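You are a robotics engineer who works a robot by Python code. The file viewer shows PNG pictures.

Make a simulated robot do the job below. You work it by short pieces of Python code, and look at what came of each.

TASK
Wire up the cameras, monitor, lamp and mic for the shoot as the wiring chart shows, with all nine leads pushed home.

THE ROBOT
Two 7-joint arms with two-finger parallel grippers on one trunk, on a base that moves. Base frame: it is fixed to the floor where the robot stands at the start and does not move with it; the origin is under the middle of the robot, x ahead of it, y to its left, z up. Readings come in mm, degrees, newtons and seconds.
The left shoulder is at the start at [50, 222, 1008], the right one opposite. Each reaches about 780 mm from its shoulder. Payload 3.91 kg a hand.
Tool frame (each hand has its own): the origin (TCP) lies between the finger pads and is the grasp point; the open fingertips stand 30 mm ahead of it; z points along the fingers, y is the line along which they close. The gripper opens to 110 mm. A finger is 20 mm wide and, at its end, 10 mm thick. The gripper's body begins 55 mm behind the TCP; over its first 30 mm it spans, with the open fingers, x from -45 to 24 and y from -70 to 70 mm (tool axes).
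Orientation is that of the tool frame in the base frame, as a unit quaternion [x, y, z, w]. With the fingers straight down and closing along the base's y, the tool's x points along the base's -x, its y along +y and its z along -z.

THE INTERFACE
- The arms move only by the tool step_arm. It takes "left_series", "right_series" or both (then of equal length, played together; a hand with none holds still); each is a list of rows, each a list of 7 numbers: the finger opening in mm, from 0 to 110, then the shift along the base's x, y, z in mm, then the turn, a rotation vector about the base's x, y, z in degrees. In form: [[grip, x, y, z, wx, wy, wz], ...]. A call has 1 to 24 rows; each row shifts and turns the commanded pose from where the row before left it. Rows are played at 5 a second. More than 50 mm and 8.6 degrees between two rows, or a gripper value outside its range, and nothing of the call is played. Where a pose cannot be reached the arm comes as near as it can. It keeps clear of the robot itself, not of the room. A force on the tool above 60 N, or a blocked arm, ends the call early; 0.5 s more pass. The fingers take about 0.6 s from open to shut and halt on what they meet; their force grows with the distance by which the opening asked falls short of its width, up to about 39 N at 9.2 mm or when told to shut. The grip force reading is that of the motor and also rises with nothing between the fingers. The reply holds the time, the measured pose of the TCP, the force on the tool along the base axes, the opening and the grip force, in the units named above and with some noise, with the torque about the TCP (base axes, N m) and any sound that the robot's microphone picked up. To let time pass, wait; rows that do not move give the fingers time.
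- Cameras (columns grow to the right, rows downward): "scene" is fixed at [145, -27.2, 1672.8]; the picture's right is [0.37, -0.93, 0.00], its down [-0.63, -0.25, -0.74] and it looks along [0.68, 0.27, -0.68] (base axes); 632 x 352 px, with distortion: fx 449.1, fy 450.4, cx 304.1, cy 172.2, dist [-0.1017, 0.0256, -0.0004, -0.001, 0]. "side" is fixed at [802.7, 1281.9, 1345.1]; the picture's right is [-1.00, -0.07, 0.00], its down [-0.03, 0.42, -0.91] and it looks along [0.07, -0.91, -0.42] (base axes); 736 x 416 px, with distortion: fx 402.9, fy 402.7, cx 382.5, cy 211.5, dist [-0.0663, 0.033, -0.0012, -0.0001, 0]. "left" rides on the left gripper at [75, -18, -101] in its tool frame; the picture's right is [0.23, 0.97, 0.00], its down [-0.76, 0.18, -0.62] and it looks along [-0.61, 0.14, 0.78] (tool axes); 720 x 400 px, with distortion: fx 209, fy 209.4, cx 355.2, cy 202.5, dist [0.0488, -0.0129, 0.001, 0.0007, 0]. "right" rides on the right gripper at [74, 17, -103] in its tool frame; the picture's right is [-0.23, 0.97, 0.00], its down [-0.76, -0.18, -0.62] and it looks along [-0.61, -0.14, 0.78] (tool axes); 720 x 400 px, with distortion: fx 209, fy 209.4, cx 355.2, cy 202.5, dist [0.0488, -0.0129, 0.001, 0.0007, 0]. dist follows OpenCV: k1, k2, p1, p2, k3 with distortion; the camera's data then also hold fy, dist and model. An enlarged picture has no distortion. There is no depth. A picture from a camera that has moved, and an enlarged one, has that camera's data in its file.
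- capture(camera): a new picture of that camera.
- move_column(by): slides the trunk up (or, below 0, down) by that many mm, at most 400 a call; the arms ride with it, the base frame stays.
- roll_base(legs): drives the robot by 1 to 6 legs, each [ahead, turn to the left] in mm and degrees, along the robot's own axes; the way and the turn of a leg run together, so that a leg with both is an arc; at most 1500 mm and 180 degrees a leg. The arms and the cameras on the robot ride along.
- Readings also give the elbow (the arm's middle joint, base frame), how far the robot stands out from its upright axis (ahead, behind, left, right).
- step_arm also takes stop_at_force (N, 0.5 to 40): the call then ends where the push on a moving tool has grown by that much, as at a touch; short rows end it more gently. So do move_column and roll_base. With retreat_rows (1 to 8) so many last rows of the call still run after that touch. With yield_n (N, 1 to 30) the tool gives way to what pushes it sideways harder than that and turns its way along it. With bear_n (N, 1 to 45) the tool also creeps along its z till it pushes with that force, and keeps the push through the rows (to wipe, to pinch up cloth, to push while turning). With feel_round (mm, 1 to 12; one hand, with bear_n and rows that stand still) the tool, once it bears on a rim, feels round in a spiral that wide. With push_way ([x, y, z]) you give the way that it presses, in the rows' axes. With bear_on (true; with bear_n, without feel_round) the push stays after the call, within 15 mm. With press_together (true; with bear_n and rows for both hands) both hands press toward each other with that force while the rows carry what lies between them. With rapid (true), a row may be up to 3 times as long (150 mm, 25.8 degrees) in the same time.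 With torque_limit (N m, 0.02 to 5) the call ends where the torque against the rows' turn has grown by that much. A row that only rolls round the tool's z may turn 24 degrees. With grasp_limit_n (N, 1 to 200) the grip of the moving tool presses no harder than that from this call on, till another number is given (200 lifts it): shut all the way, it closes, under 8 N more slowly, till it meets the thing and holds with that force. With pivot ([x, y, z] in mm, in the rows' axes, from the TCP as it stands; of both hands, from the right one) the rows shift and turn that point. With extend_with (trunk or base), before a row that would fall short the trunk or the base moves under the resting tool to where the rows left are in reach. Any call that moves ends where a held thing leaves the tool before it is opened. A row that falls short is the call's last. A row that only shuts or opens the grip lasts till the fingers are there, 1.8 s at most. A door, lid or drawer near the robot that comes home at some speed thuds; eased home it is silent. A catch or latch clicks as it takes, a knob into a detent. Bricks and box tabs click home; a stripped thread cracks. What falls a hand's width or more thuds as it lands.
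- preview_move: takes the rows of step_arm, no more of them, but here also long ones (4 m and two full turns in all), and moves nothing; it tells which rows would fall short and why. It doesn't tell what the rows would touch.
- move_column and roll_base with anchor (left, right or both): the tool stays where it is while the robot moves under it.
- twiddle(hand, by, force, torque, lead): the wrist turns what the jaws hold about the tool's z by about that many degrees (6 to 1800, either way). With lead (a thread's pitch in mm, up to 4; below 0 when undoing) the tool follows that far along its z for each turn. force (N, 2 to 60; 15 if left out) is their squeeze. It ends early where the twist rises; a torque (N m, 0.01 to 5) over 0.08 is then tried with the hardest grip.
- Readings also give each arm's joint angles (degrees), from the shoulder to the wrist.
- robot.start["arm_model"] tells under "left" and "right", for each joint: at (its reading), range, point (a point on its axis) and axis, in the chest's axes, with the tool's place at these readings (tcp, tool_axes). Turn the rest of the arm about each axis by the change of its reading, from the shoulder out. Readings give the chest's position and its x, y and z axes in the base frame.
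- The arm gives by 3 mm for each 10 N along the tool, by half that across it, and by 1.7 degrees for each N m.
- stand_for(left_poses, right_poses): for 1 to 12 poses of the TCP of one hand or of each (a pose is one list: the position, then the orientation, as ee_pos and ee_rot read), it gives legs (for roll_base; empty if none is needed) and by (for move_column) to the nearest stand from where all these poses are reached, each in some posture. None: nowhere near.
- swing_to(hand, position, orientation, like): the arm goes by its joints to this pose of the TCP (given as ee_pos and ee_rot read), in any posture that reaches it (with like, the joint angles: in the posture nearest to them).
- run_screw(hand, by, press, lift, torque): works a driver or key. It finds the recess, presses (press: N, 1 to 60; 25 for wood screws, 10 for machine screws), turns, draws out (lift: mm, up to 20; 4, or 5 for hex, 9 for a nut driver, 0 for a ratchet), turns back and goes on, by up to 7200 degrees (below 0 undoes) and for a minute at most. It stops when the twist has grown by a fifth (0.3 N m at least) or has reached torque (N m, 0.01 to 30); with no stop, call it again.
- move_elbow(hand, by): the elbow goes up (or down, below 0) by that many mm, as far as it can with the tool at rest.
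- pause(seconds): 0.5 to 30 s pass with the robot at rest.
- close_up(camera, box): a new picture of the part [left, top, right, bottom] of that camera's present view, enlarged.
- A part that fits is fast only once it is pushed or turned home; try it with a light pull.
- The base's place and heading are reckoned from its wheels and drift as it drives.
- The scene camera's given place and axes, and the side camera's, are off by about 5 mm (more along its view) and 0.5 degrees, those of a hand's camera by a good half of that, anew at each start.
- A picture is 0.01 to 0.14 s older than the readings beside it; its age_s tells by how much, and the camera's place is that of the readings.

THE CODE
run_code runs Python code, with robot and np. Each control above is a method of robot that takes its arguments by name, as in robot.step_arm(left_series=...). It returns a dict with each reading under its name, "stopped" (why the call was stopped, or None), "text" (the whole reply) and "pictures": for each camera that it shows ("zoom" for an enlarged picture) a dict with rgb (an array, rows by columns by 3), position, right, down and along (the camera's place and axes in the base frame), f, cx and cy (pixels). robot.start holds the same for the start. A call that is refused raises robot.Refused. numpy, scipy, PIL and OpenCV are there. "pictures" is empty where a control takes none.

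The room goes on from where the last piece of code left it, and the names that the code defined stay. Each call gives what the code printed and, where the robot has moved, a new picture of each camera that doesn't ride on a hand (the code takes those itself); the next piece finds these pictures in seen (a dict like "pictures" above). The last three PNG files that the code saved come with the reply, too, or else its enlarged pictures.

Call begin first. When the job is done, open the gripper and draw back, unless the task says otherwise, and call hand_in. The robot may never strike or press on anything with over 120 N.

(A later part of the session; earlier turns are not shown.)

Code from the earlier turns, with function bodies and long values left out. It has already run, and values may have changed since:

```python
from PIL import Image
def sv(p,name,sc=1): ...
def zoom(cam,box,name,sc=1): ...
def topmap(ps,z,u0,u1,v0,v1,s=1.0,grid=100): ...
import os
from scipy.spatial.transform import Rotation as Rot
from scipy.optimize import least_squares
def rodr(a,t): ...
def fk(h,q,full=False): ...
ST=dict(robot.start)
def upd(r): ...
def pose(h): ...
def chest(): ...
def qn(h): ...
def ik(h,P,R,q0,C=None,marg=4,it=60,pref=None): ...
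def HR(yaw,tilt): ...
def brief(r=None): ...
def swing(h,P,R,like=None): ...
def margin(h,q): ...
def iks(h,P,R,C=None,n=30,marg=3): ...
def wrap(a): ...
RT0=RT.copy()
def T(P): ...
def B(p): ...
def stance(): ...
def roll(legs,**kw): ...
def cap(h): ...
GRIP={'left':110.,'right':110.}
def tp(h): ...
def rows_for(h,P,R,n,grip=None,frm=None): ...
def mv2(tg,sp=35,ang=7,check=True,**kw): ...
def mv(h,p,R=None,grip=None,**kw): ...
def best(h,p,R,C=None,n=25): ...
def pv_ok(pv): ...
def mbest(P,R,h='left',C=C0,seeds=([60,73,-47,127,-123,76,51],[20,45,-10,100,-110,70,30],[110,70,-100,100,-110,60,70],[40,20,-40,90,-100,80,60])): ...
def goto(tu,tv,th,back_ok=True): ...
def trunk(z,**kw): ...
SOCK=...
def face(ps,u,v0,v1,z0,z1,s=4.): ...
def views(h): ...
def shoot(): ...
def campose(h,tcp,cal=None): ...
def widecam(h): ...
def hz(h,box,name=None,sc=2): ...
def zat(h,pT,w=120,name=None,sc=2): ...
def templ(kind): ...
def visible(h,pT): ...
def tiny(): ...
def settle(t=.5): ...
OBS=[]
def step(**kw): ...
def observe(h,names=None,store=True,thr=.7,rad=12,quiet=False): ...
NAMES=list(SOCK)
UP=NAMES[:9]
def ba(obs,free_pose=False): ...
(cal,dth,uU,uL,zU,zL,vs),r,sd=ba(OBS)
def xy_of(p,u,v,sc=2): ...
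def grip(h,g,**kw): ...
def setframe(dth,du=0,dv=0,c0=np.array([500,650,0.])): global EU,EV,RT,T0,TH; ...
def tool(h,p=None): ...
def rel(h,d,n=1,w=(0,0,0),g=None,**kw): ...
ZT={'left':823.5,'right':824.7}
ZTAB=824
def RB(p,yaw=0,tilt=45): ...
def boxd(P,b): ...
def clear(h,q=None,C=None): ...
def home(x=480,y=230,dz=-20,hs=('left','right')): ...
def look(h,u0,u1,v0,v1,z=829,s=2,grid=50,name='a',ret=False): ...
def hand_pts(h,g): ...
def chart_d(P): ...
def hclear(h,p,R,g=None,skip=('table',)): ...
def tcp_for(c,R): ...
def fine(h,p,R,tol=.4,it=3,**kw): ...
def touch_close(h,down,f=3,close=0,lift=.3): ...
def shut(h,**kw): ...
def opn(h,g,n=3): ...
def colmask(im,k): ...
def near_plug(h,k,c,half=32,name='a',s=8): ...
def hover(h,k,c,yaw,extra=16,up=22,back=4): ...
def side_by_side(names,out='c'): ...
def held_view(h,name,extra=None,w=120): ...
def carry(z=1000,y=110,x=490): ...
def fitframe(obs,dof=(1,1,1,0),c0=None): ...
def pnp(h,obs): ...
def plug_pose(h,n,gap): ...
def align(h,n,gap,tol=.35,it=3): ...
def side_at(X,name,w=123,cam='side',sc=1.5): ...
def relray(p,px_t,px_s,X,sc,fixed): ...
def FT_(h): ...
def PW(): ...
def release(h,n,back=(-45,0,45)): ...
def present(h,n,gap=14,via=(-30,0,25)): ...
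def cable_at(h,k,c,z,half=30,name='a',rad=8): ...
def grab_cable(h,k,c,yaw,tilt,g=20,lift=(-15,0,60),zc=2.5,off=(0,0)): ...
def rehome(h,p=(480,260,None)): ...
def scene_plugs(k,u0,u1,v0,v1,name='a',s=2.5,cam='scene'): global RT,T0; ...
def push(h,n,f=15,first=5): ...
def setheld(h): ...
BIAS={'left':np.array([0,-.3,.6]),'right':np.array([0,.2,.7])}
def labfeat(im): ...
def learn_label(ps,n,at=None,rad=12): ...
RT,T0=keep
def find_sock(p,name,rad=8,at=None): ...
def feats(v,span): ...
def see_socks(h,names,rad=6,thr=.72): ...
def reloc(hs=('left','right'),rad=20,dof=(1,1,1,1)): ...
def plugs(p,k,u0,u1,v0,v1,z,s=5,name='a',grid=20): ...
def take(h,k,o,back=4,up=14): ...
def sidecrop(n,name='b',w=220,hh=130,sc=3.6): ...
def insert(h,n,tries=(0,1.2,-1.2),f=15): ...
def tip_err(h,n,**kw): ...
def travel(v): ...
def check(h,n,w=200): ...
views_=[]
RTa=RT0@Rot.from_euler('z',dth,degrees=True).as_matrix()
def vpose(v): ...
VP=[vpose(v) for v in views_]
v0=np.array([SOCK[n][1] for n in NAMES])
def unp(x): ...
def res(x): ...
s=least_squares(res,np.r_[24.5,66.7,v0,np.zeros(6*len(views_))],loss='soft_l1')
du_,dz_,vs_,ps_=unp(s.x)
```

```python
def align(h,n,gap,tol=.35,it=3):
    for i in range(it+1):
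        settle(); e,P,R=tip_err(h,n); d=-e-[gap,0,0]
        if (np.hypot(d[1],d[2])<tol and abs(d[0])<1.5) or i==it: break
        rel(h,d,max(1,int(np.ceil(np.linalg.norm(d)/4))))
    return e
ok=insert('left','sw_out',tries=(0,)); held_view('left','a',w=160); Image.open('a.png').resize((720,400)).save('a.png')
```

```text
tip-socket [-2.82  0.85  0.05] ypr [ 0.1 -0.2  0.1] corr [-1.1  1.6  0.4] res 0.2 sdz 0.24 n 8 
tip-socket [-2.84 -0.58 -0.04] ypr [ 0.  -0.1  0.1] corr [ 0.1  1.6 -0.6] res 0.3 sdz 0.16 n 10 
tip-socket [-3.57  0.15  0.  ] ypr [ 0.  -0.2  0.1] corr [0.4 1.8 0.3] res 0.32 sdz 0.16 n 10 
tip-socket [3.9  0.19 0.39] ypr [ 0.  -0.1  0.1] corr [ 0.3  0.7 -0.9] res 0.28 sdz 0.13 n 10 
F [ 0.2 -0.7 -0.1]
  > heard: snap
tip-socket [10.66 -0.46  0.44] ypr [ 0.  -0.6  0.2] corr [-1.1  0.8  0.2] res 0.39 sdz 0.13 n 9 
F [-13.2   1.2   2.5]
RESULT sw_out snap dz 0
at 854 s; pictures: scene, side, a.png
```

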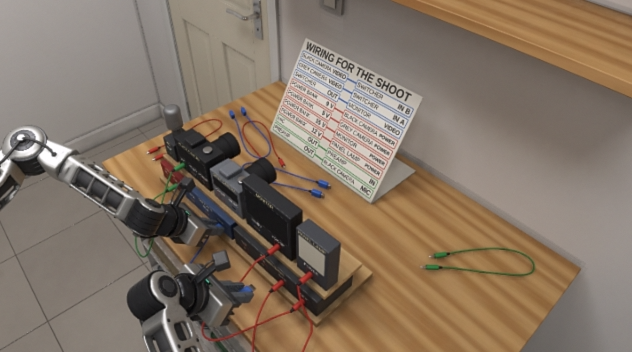

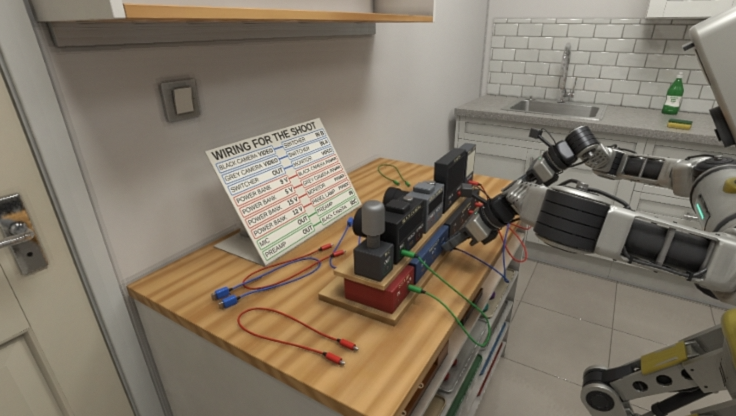

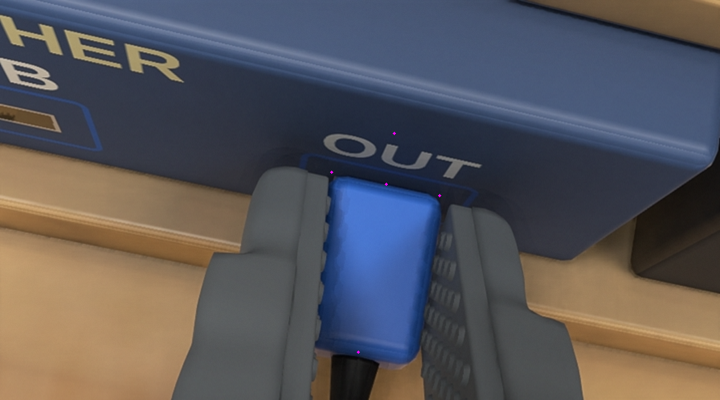

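```python
release('left','sw_out'); BIAS['left'][2]=0; mv('left',[370,860,1010],HR(0,45)); mv('left',[320,980,920],HR(0,45))
mv('right',[385,560,985],HR(0,45),sp=15); BIAS['right'][2]=0
present('right','mon_vid',gap=18); e=align('right','mon_vid',3,tol=.5,it=2); check('right','mon_vid')
```

```text
F before opening [-3.4  1.1  1.2]
tip-socket [-17.65  -1.47   2.02] ypr [-0.2 -0.5 -0.1] corr [-0.6 -0.7 -1.4] res 0.24 sdz 0.22 n 9 
tip-socket [-4.41 -0.24  0.25] ypr [-0.3 -0.1 -0. ] corr [-1.2 -1.  -0.8] res 0.2 sdz 0.56 n 6
at 870 s; pictures: scene, side, c.png
```

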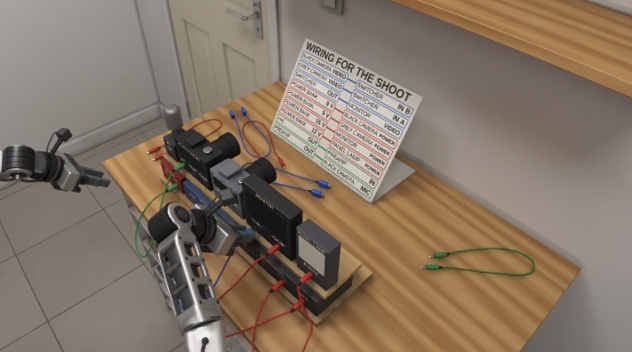

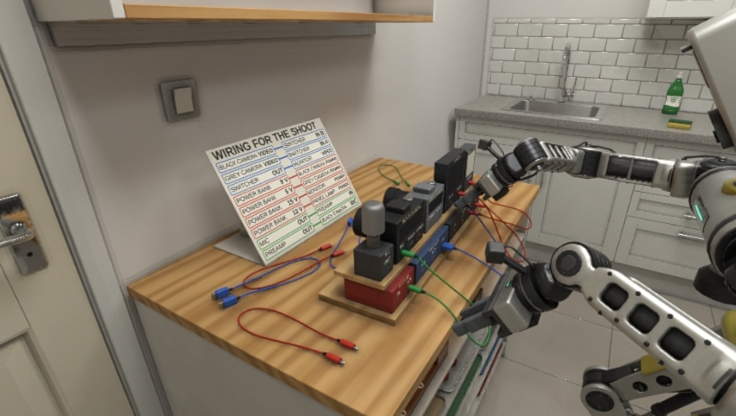

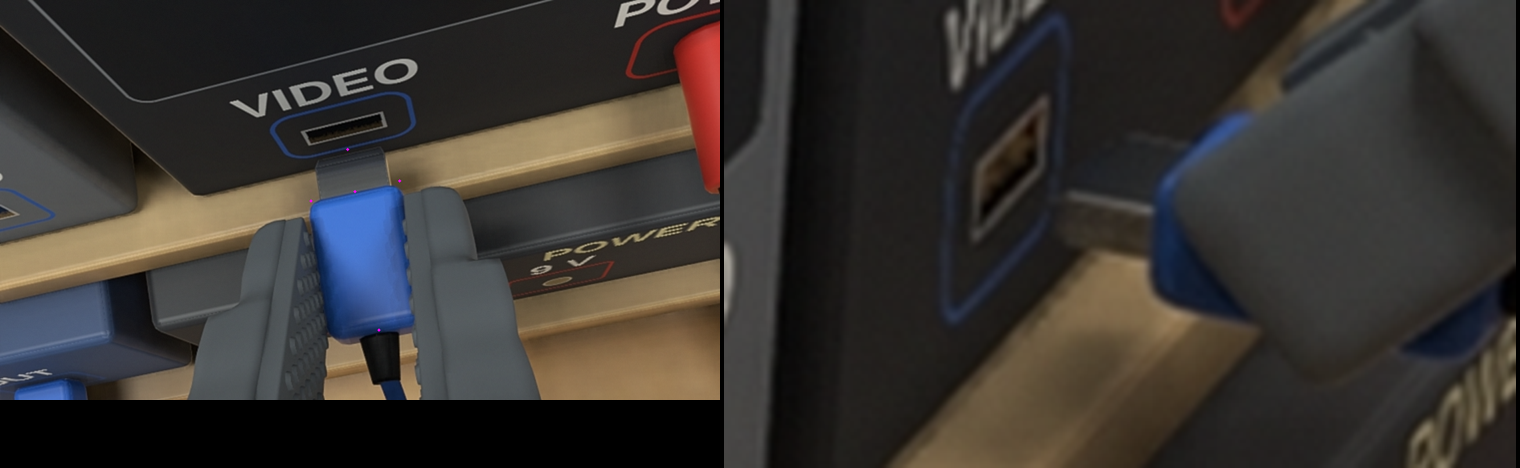

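```python
BIAS['right'][2]=.2
ok=insert('right','mon_vid',tries=(0,.9,-.9))
if ok:
    release('right','mon_vid'); mv('right',[370,450,1040],HR(0,45)); side_at([470,600,880],'b',w=140,sc=1)
    mv('left',[360,900,1040],HR(0,45)); home(dz=20); trunk(1100); goto(20,230,25)
    mv('right',[680,130,1050],HR(5,55),90); settle()
    look('right',700,1000,20,380,z=827,s=1.4,grid=50); side_by_side('ab')
```

```text
tip-socket [-4.45 -0.34  0.24] ypr [-0.3 -0.1 -0. ] corr [-1.3 -1.  -0.6] res 0.21 sdz 0.57 n 6 
tip-socket [1.85 0.73 0.6 ] ypr [-0.4  0.  -0.1] corr [-0.3 -1.7 -0.6] res 0.09 sdz 0.6 n 5 
F [-0.5 -1.3  0. ]
NOT IN
tip-socket [-0.61  1.54 -0.19] ypr [-0.4  0.  -0.2] corr [ 0.  -1.   0.2] res 0.22 sdz 0.27 n 7 
tip-socket [-2.3  -0.51 -0.23] ypr [-0.4  0.  -0.1] corr [-0.3 -0.6 -0. ] res 0.26 sdz 0.27 n 7 
tip-socket [-3.39  0.62 -0.22] ypr [-0.4  0.  -0.1] corr [-0.  -2.3 -1. ] res 0.27 sdz 0.27 n 7 
tip-socket [-3.06 -0.   -0.68] ypr [-0.3 -0.1 -0. ] corr [-0.9 -1.5 -0.7] res 0.13 sdz 0.53 n 6 
tip-socket [ 3.45  0.07 -0.11] ypr [-0.3 -0.1 -0.5] corr [-1.7 -0.6 -0.7] res 0.18 sdz 0.74 n 5 
F [-0.8 -0.3 -0.5]
  > heard: snap
tip-socket [ 9.36 -0.13 -0.26] ypr [-0.3 -0.6 -0.5] corr [-0.6 -1.3 -0.1] res 0.15 sdz 0.65 n 5 
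F [-10.5  -2.1  -1.2]
RESULT mon_vid snap dz 0.9
F before opening [-4.7  0.1  0.9]
stance [ 18.4 208.7  25.8]
at 906 s; pictures: scene, side, c.png
```

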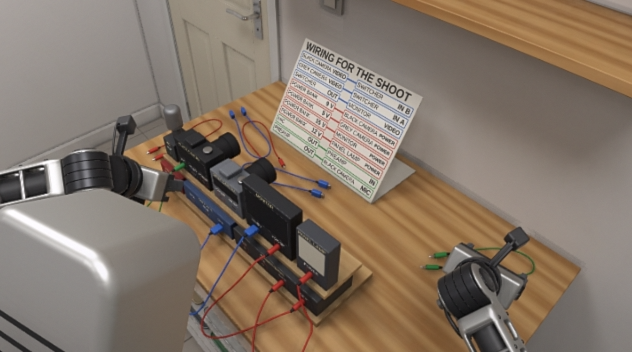

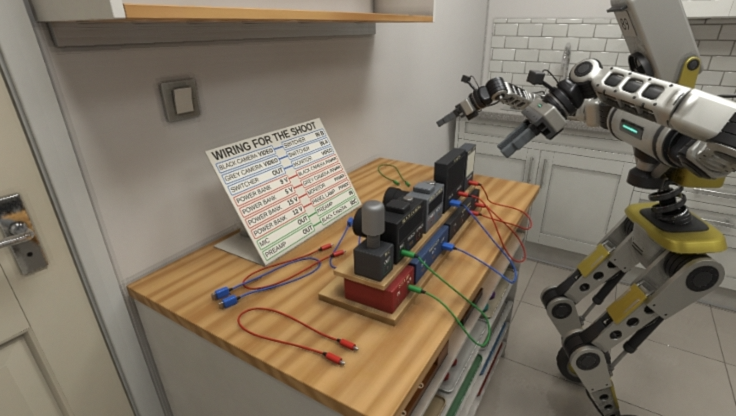

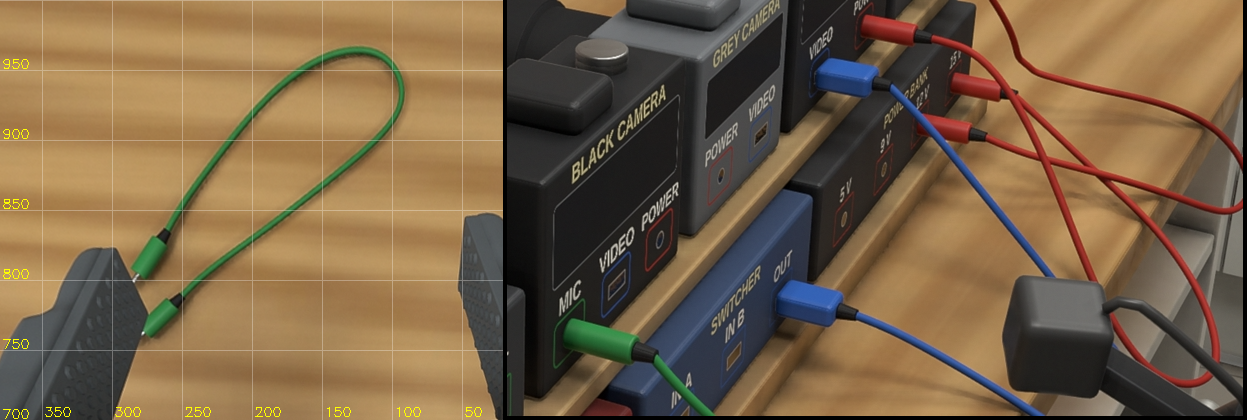

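```python
mv('right',[620,60,1080],HR(5,55),30); roll([[0,16]]); trunk(1050); print(stance())
grab_cable('right','g',[920,98],-10,58,g=20,lift=(-30,0,60)); os.remove('a.png')
mv('right',[820,150,1050],HR(5,55),sp=15); trunk(1160); settle(1)
def lay_out():
    mv('right',[660,80,1165],HR(70,45),sp=12); settle(3)
    mv('right',[410,70,900],HR(88,45),sp=14); mv('right',[385,70,862],sp=12); settle()
    opn('right',24); rel('right',[0,-20,70],3)
mv('right',[700,130,1170],HR(40,50),sp=14); roll([[0,-20]],anchor='right'); lay_out(); mv('right',[480,-60,1050],HR(40,45))
goto(*stance()[:2],0); trunk(1090); rehome('right',(480,300,1050))
mv('left',[470,260,1100],HR(0,45),90); mv('left',[530,150,970],HR(5,45)); settle(); print(stance())
p=look('left',480,720,20,280,name=None); pl=plugs(p,'g',480,720,20,280,ZTAB+6,s=2.2,grid=50)
```

```text
(np.float64(21.4), np.float64(212.7), np.float64(41.7))
clear ('wall', 85)
{'upper': ('table', 123), 'fore': ('table', 133)}
{'upper': ('table', 106), 'fore': ('table', 102)}
cable [920.3  98.7] dir -25.4
touch corner [921.3  99.1 825.4] F [0.5, -0.1, 1.0]
gap 2.1 gripF 38.9 F [-2.0, -2.0, 2.8]
gap after lift 2.1 [-0.5 -1.2  0.3]
  > heard: thud, thud
stance [ 21.3 209.4   0.5]
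(np.float64(21.3), np.float64(209.4), np.float64(0.5))
at 965 s; pictures: scene, side, a.png
```

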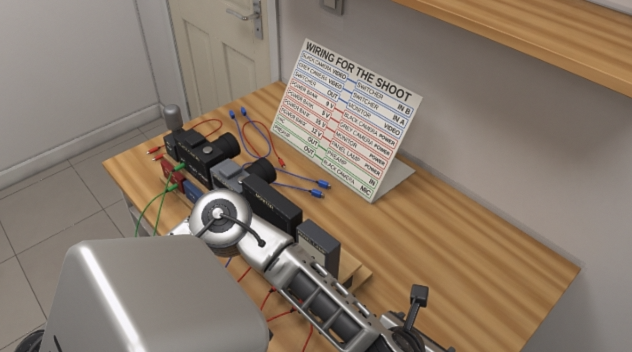

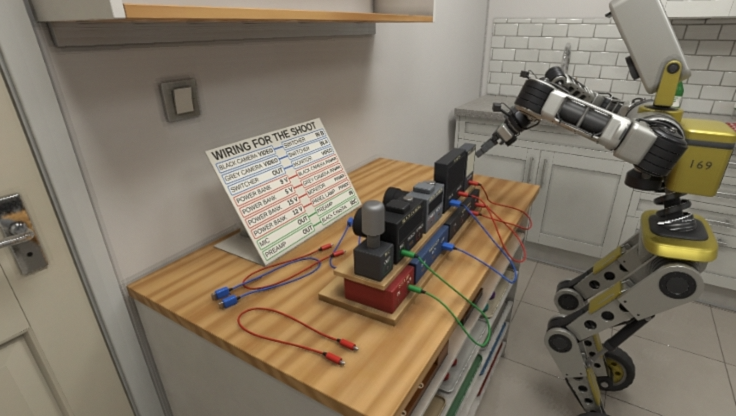

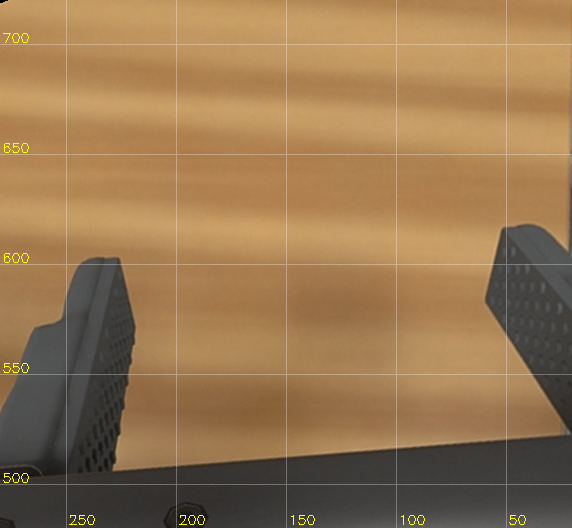

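```python
mv('left',[500,250,1110],HR(0,45))
mv('right',[520,-130,1000],HR(0,45),110); settle()
sv(cap('right'),'a.png',1.5); brief()
```

```text
l: [ 552.1   10.  1109.6] F[0.  0.5 0.4] gap 89.5 q[ 124   23  -97  108 -104   82   86]
r: [ 396.7 -341.7  999.7] F[-0.7  0.1 -0.7] gap 110.3 q[  60   76  -47  118 -119   70   41]
base [107.0, 186.3, -26.2] out [523.0, 293.0, 377.0, 575.0] chest [106.8, 187.9, 1091.1] t=967.8
at 968 s; pictures: scene, side, a.png
```

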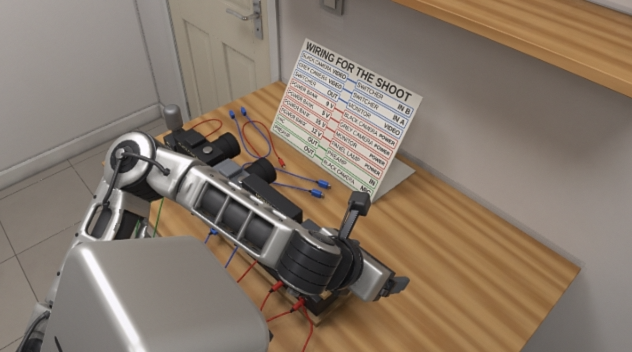

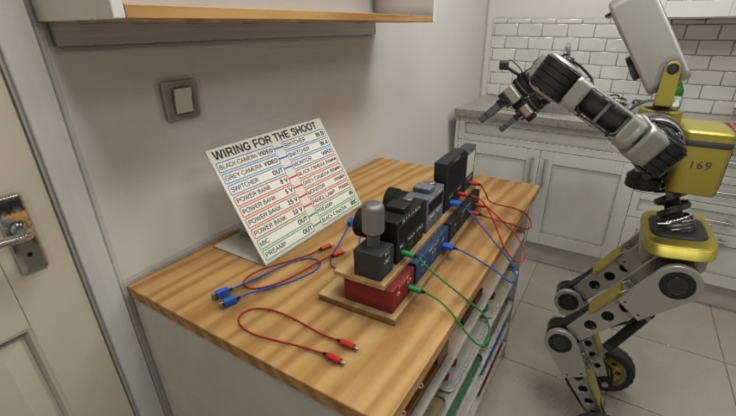

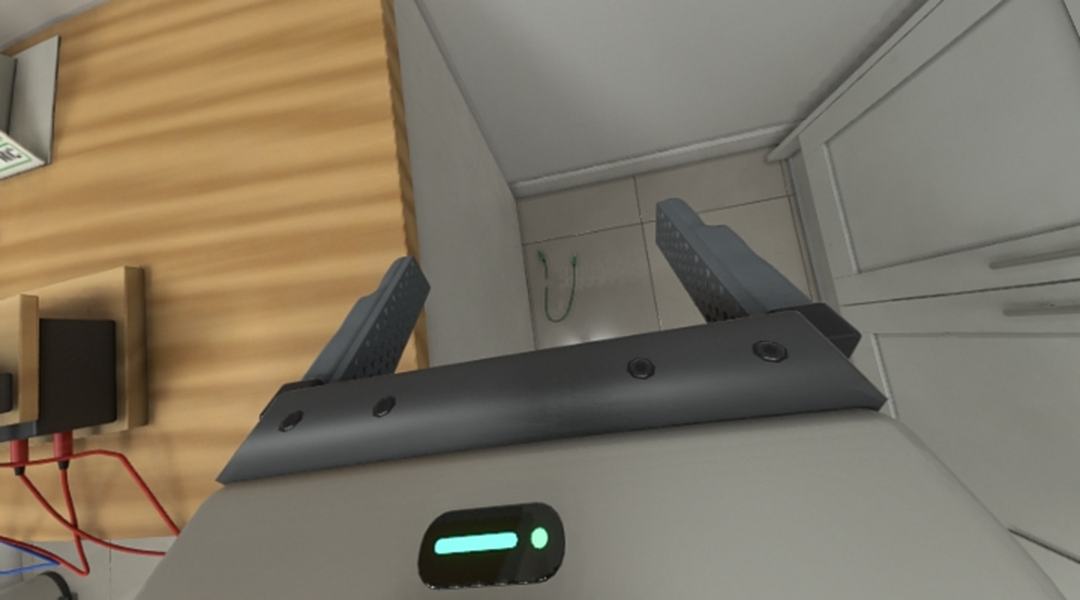

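```python
p=hz('right',[300,90,560,236]); Image.fromarray(topmap([p],3,250,1100,-950,100,1.0,100)).save('a.png'); print(stance(),ST['trunk travel left (down, up)'])
```

```text
(np.float64(21.3), np.float64(209.4), np.float64(0.5)) [-332.0, 150.0]
at 968 s; pictures: a.png
```

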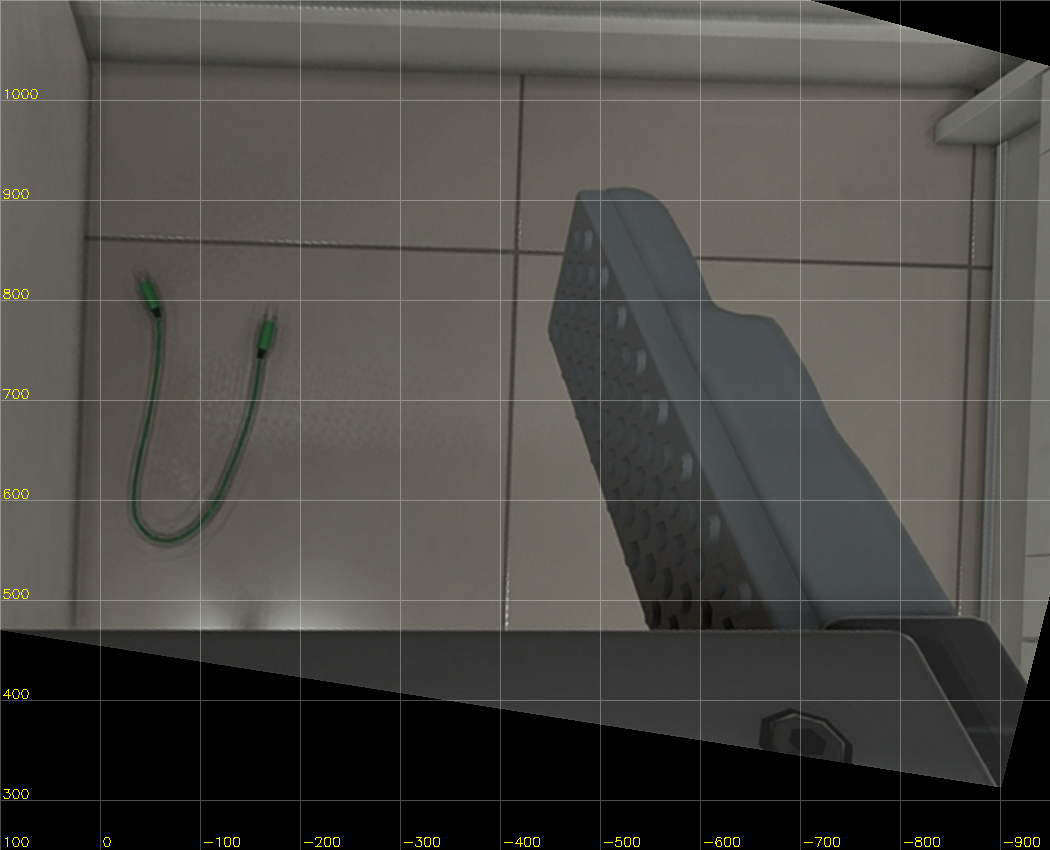

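```python
GRIP['right']=40.; GRIP['left']=30.
mv2({'left':RB([470,110,1090]),'right':RB([470,-110,1090])}); brief()
u,v,hd=stance()
a=np.degrees(np.arctan2(v+200,u+20)); roll([[0,a-hd],[-np.hypot(v+200,u+20),0]]); print(stance())
u,v,hd=stance()
a=np.degrees(np.arctan2(v+400,u-370)); roll([[0,wrap(a-hd)],[-np.hypot(v+400,u-370),0]]); print(stance())
roll([[0,wrap(110-stance()[2])]]); print(stance()); brief()
```

```text
l: [ 576.6   76.7 1088.8] F[ 0.1  0.4 -0.6] gap 29.9 q[ 124   37 -100  117 -105   80   82]
r: [ 482.8 -118.9 1090.6] F[ 0.1 -0.7 -0.2] gap 40.0 q[  94   34  -65  117 -120  104   72]
base [107.0, 186.3, -26.2] out [500.0, 293.0, 447.0, 440.0] chest [107.2, 188.6, 1087.6] t=969.9
(np.float64(0.9), np.float64(-203.2), np.float64(86.7))
(np.float64(372.1), np.float64(-404.2), np.float64(151.8))
(np.float64(373.6), np.float64(-401.0), np.float64(109.8))
l: [  96.2  -37.6 1089.9] F[-0.4 -0.1  0. ] gap 29.9 q[ 124   37  -99  117 -105   80   83]
r: [ 311.   -64.  1090.9] F[ 0.2  0.3 -0.7] gap 40.0 q[  94   34  -65  117 -120  104   72]
base [147.1, -517.3, 83.1] out [501.0, 293.0, 447.0, 441.0] chest [146.3, -519.2, 1085.7] t=983.9
at 984 s; pictures: scene, side
```

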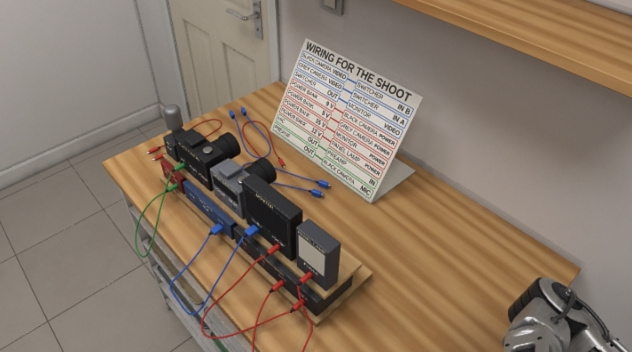

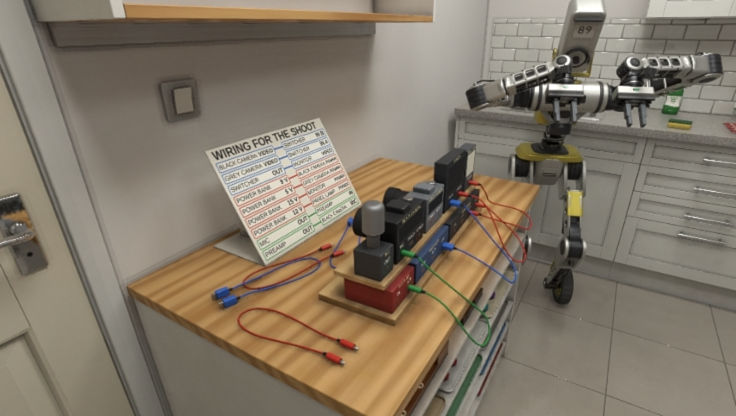

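```python
ROOM={'counter':(340,1075,15,1145,830),'wall':(1015,2000,-2000,2000,3000),'kitchen':(-2000,2000,-2000,-870,960)}
def path_clear(h,qa,qb,C=None):
    c,Rc=C if C is not None else chest(); best=(1e9,)
    for s in np.linspace(0,1,25):
        q=np.array(qa)+(np.array(qb)-np.array(qa))*s; p,R,pts,_=fk(h,q,True); pts=T(pts@Rc.T+c); P=T(Rc@p+c); R=RT.T@Rc@R
        L=np.linspace(0,1,8)[:,None]; A=np.vstack([pts[1]+(pts[3]-pts[1])*L,pts[3]+(pts[5]-pts[3])*L]); Hh=hand_pts(h,GRIP[h])@R.T+P
        for k,b in ROOM.items():
            d=min(boxd(A,b).min()-60,boxd(Hh,b).min())
            if d<best[0]: best=(round(d),k,round(s,2))
    return best
def sol(h,p,R,C=None,n=40): return iks(h,B(p),RT@R,C,n=n)
c,Rc=chest(); Clow=(c*[1,1,0]+[0,0,760],Rc)
print('floor'); 
for m,q,pts in sol('right',[620,-122,30],HR(-25,0),Clow)[:6]: print(round(m),q.round(),T(pts[3]))
for nm,p,R in(('mid',[680,-120,980],HR(90,20)),('mid2',[690,-170,700],HR(20,10)),('hang',[640,-150,450],HR(-25,0))):
    print(nm)
    for m,q,pts in sol('right',p,R)[:6]: print(round(m),q.round(),T(pts[3]))
```

```text
floor
37 [ 15.  30. -93.  39.  58. -16.  -9.] [ 666.2 -173.7  500.2]
37 [ 15.  30. -95.  39.  58. -15.  -8.] [ 665.  -171.   500.9]
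37 [  7.  29. -71.  39.  51. -21. -21.] [ 671.8 -199.1  493.3]
37 [  6.  29. -67.  39.  50. -22. -23.] [ 671.9 -203.1  492.2]
37 [ -5.  15. -12.  39.  26. -33. -54.] [ 638.9 -262.8  471.3]
37 [ -0.  25. -45.  39.  41. -27. -35.] [ 666.3 -229.9  483.8]
mid
mid2
5 [  1.  98. -74. 139.  20. -53. -13.] [ 843.8 -175.1 1108.8]
5 [  8.  98. -81. 139.  21. -53. -15.] [ 845.6 -179.7 1107.3]
5 [ 11.  98. -84. 139.  21. -54. -15.] [ 846.4 -181.5 1106.7]
5 [  28.   98. -100.  139.   22.  -55.  -18.] [ 850.1 -192.  1103.2]
5 [  44.   99. -115.  139.   23.  -55.  -21.] [ 853.7 -203.6 1099.1]
5 [  70.  102. -138.  139.   24.  -58.  -27.] [ 859.8 -230.1 1088.7]
hang
63 [ -0.  53. -71.  81.  28. -33.   9.] [ 775.6 -198.3  890.3]
63 [  7.  54. -82.  81.  27. -31.  16.] [ 771.8 -179.3  895.2]
54 [-12.  49. -52.  81.  29. -37.  -4.] [ 776.5 -236.8  879.1]
40 [-26.  33. -19.  81.  26. -47. -30.] [ 745.  -317.9  850.1]
34 [-28.  11.   9.  81.  17. -55. -58.] [ 663.5 -374.6  819.9]
32 [-28.   9.  12.  81.  16. -56. -61.] [ 651.9 -377.7  817. ]
at 984 s; pictures: none, as the robot has not moved
```

```python
def room(h): return path_clear(h,qn(h),qn(h))
for p,yw,tl in(([380,-330,1060],10,20),([230,-480,1020],20,0),([110,-500,980],35,0),([100,-490,760],40,0),([120,-420,560],45,0)):
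    mv('right',*RB(p,yw,tl)); print(tp('right')[0].round(),qn('right').round(),room('right'),T(ST['right_elbow']))
settle(); sv(cap('right'),'a.png',1.2)
```

```text
[ 556.   70. 1057.] [ 88.  78. -55. 119. -85. 102.  32.] (146, 'wall', np.float64(0.0)) [ 809.4 -108.7 1096.8]
[ 746.  -23. 1022.] [ 79. 112. -56. 117. -75. 108. -11.] (93, 'wall', np.float64(1.0)) [ 864.  -271.9 1115.6]
[ 805. -131.  982.] [ 80. 141. -69. 127. -75.  97. -47.] (128, 'wall', np.float64(1.0)) [ 827.3 -415.4 1132.9]
WARN right off by 5.1
[ 803. -137.  758.] [  87.  134. -120.  124. -108.   63.  -46.] (74, 'counter', np.float64(1.0)) [ 844.8 -387.8 1085.9]
[ 726. -146.  560.] [  52.   77. -136.  103. -162.   22.   38.] (85, 'counter', np.float64(0.0)) [ 815.2 -131.5 1024.4]
at 994 s; pictures: scene, side, a.png
```

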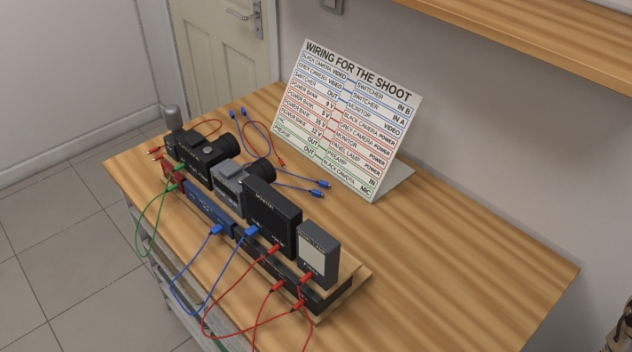

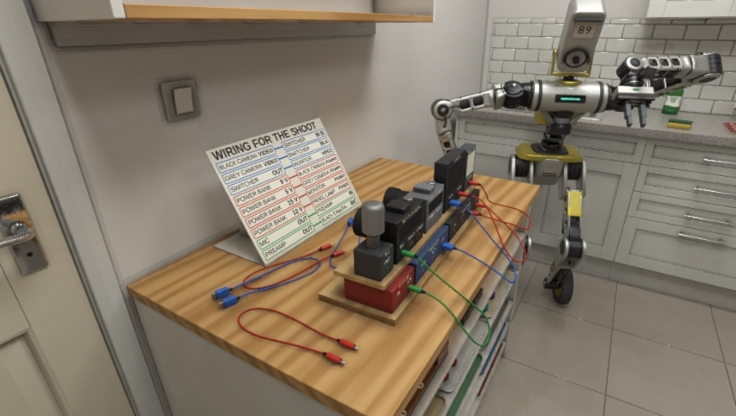

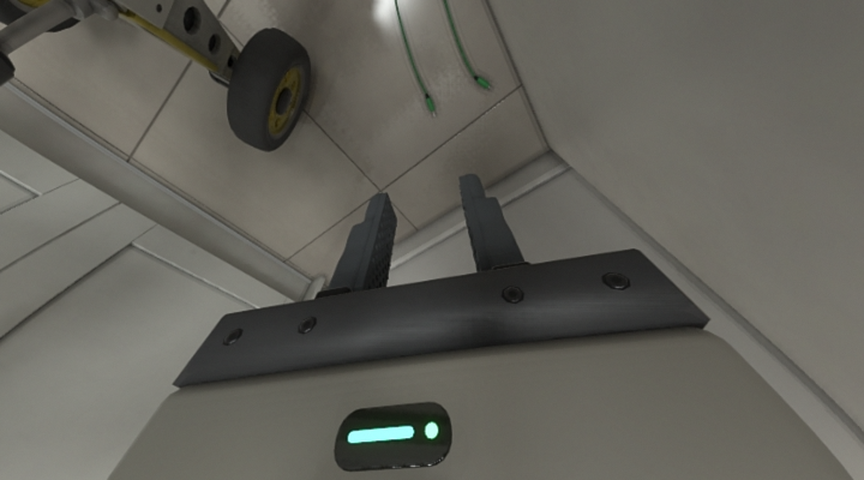

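```python
mv('right',[680,-150,500],HR(150,0)); print(qn('right').round(),room('right'))
trunk(920); print(ST['stands out'],room('right'),room('left')); trunk(762); print(ST['stands out'],room('right'),room('left')); brief()
settle(); look('right',500,850,-260,60,z=3,s=2,grid=50)
```

```text
[  29.   64. -113.   93. -162.   26.   44.] (85, 'counter', np.float64(1.0))
[499.0, 293.0, 447.0, 548.0] (86, 'counter', np.float64(0.0)) (196, 'counter', np.float64(1.0))
[499.0, 293.0, 447.0, 548.0] (85, 'counter', np.float64(1.0)) (148, 'counter', np.float64(0.0))
l: [ 95.5 -38.9 764. ] F[ 0.9 -0.1 -0.8] gap 29.9 q[ 124   37  -99  118 -105   80   83]
r: [ 533.  -431.1  174. ] F[-0.3  0.8 -0.1] gap 40.0 q[  28   64 -112   92 -162   26   43]
base [147.1, -517.3, 83.1] out [499.0, 293.0, 447.0, 548.0] chest [145.2, -518.3, 763.3] t=999.7
at 1000 s; pictures: scene, side, a.png
```

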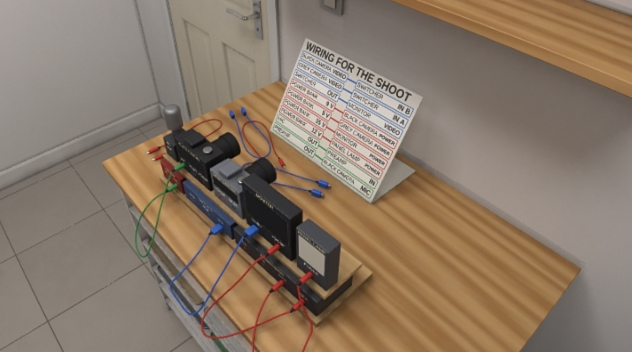

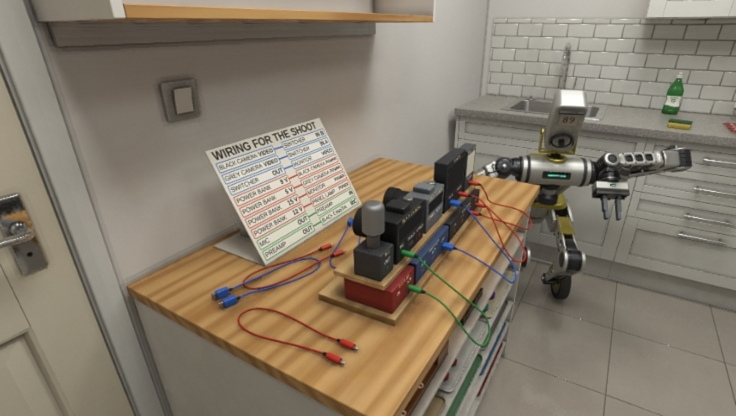

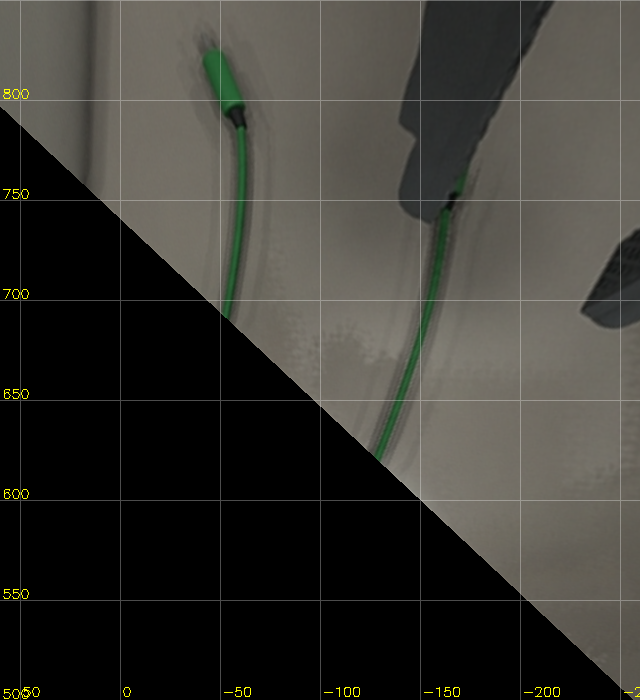

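```python
zt=ZT['right']; ZT['right']=2
try:
    R=HR(155,0); c=np.array([618.,-127]); p=tcp_for([*c,40],R)
    mv('right',p+[10,-5,50],R,26); print(qn('right').round(),room('right')); mv('right',p,R,sp=15); settle(); print(qn('right').round(),room('right'))
    q,d=cable_at('right','g',c,4,half=40)
    GRIP['right']=24.; fine('right',tcp_for([*q,16],R),R,tol=1,it=2); touch_close('right',22)
    step(right_series=[[24,0,0,0,0,0,0]]*4,bear_n=2,push_way=[0,0,-1],bear_on=True); shut('right')
    rel('right',[10,-10,80],5); settle(); print(ST['right_finger_gap'],qn('right').round())
finally: ZT['right']=zt
sv(cap('right'),'b.png'); side_by_side('ab')
```

```text
[  31.   48. -115.   78. -152.   26.   36.] (67, 'counter', np.float64(0.0))
[  28.   37. -116.   60. -145.   18.   32.] (61, 'counter', np.float64(0.0))
cable [ 617.6 -127.6] dir -22.6
touch corner [ 616.  -127.4    2.1] F [0.8, 0.2, 0.6]
gap 2.2 gripF 39.0 F [0.3, 0.0, -0.2]
2.3 [  25.   48. -108.   76. -154.   26.   33.]
at 1013 s; pictures: scene, side, c.png
```

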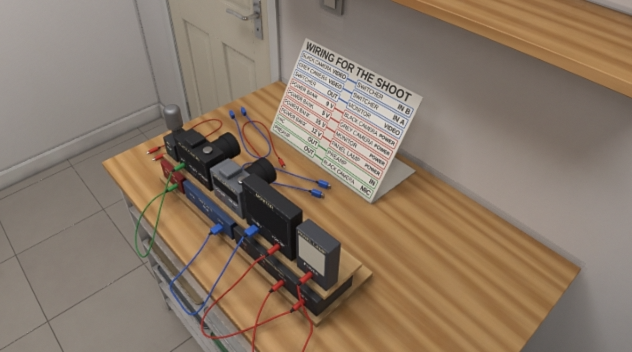

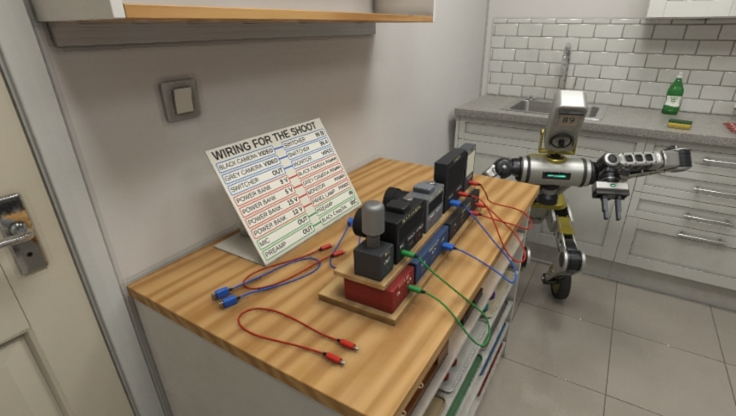

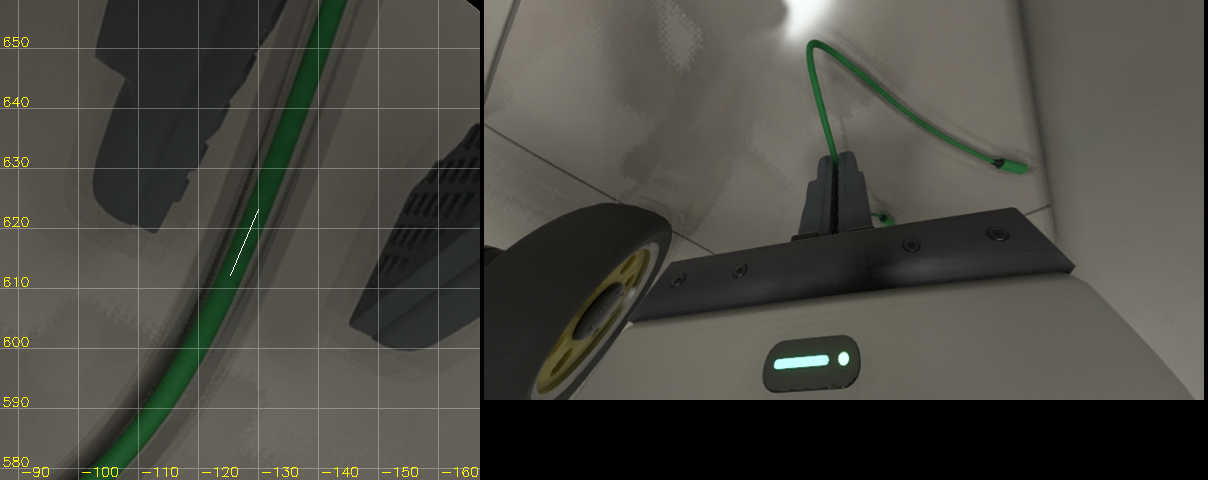

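```python
ROOM['shelf']=(760,1100,-20,1200,3000)
def room(h):
    c,Rc=chest(); p,R,pts,_=fk(h,qn(h),True); pts=T(pts@Rc.T+c); P,R=tp(h); L=np.linspace(0,1,8)[:,None]
    A=np.vstack([pts[1]+(pts[3]-pts[1])*L,pts[3]+(pts[5]-pts[3])*L]); Hh=hand_pts(h,GRIP[h])@R.T+P; out={}
    for k,b in ROOM.items():
        f=(lambda X:np.hypot(boxd(X,b),np.maximum(1345-X[:,2],0))) if k=='shelf' else (lambda X:boxd(X,b))
        out[k]=int(min(f(A).min()-60,f(Hh).min()))
    return out
mv('right',[680,-150,180],HR(150,0),sp=15); trunk(930); trunk(1090)
for p,yw,tl in(([120,-420,560],45,0),([100,-490,760],40,0),([110,-500,960],40,5)):
    mv('right',*RB(p,yw,tl),sp=22); print(tp('right')[0].round(),qn('right').round(),room('right'))
trunk(1215); print(room('right'))
for p,R in(([680,-120,1200],HR(165,40)),([560,-60,1270],HR(160,55)),([400,60,1275],HR(125,55))):
    mv('right',p,R,sp=18); print(tp('right')[0].round(),qn('right').round(),room('right'),ST['right_finger_gap'])
settle(2)
```

```text
[ 727. -145.  561.] [  31.   79. -111.  102. -154.   23.   25.] {'counter': 83, 'wall': 127, 'kitchen': 544, 'shelf': 287}
[ 801. -140.  760.] [ 27. 122. -94. 125. -99.  24. -33.] {'counter': 77, 'wall': 120, 'kitchen': 544, 'shelf': 205}
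[ 805. -129.  959.] [ 66. 147. -74. 127. -68.  78. -59.] {'counter': 166, 'wall': 135, 'kitchen': 444, 'shelf': 168}
{'counter': 262, 'wall': 135, 'kitchen': 511, 'shelf': 78}
[ 681. -121. 1200.] [ 93. 138. -61. 128. -37.  94. -53.] {'counter': 366, 'wall': 120, 'kitchen': 466, 'shelf': 71} 2.1
[ 560.  -60. 1269.] [ 85. 119. -46. 132. -33.  67. -28.] {'counter': 420, 'wall': 94, 'kitchen': 564, 'shelf': 45} 2.1
[ 399.   60. 1277.] [  84.   51.  -39.  129. -111.   98.   50.] {'counter': 317, 'wall': 246, 'kitchen': 579, 'shelf': 80} 2.1
at 1040 s; pictures: scene, side
```

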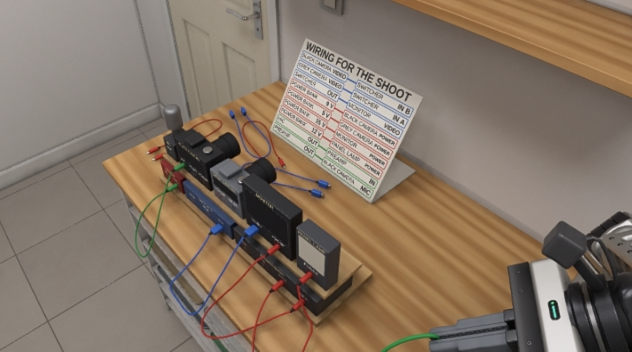

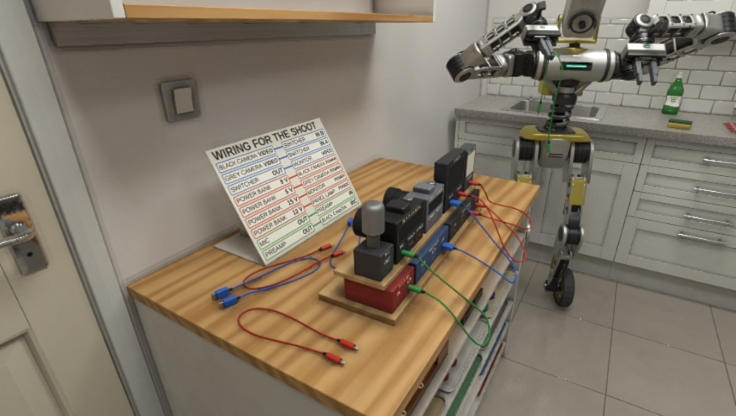

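```python
mv('right',*RB([450,-190,1300],15,55),sp=15)
def drive_to(tu,tv):
    u,v,hd=stance(); a=np.degrees(np.arctan2(tv-v,tu-u)); roll([[0,wrap(a-hd)],[np.hypot(tv-v,tu-u),0]]); print(stance())
drive_to(-100,-160); drive_to(-150,250); roll([[0,wrap(-stance()[2])]]); print(stance())
mv('left',[400,470,1060],HR(0,55)); settle(); reloc(hs=('left',),rad=30); print(stance()); print(ST['right_finger_gap'])
sv(cap('left'),'a.png')
```

```text
(np.float64(-110.3), np.float64(-158.9), np.float64(152.7))
(np.float64(-153.5), np.float64(252.4), np.float64(95.7))
(np.float64(-151.2), np.float64(248.9), np.float64(-2.7))
reloc [ 0.   21.89 -1.33  0.11] n 1 good 1
RELOC FAILED [('lLmon_pow', -0.0, 0.0)]
(np.float64(-151.2), np.float64(248.9), np.float64(-2.6))
2.1
at 1064 s; pictures: scene, side, a.png
```

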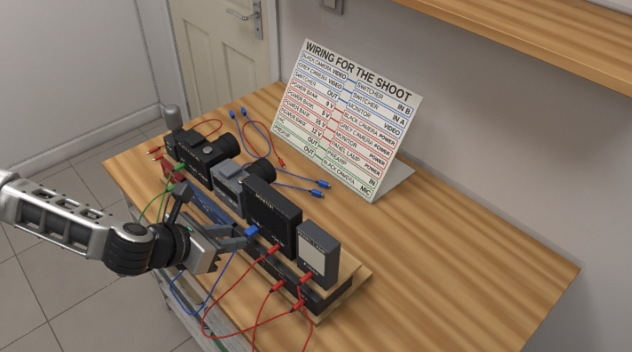

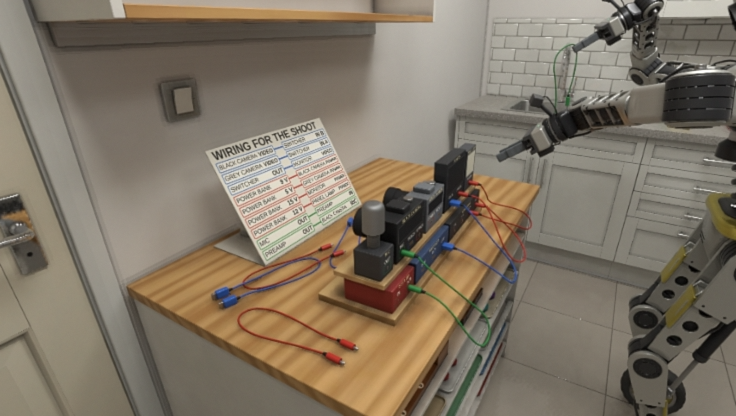

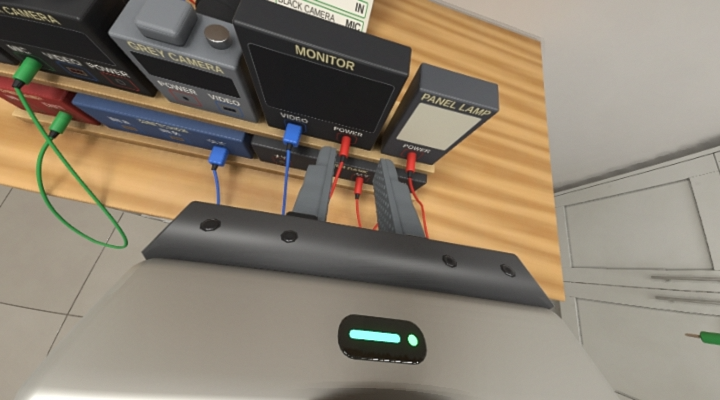

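```python
setframe(0,22,-1); mv('left',[400,560,1000],HR(0,55),70); settle(); reloc(hs=('left',),rad=14); reloc(hs=('left',),rad=6); print(stance(),tp('right')[0])
zoom('side',[490,15,670,135],'a',1.3)
```

```text
numpy/_core/fromnumeric.py:3860: RuntimeWarning: Mean of empty slice.
  return _methods._mean(a, axis=axis, dtype=dtype,
numpy/_core/_methods.py:144: RuntimeWarning: invalid value encountered in scalar divide
  ret = ret.dtype.type(ret / rcount)
Traceback (most recent call last):
  File "code115", line 2, in <module>
    setframe(0,22,-1); mv('left',[400,560,1000],HR(0,55),70); settle(); reloc(hs=('left',),rad=14); reloc(hs=('left',),rad=6); print(stance(),tp('right')[0])
                                                                        ~~~~~^^^^^^^^^^^^^^^^^^^^^
  File "code73", line 37, in reloc
    x,r,c0=fitframe(obs,dof); print('reloc',x.round(2),'n',len(obs),'good',int((np.abs(r).max(1)<1.5).sum()))
           ~~~~~~~~^^^^^^^^^
  File "code47", line 3, in fitframe
    c0=np.mean([SOCK[o['n']][:3] for o in obs],0)*[1,1,0] if c0 is None else c0
       ~~~~~~~~~~~~~~~~~~~~~~~~~~~~~~~~~~~~~~~~~~^~~~~~~~
TypeError: can't multiply sequence by non-int of type 'numpy.float64'
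at 1070 s; pictures: scene, side, 1631_zoom.png, 1632_zoom.png, 1633_zoom.png
```

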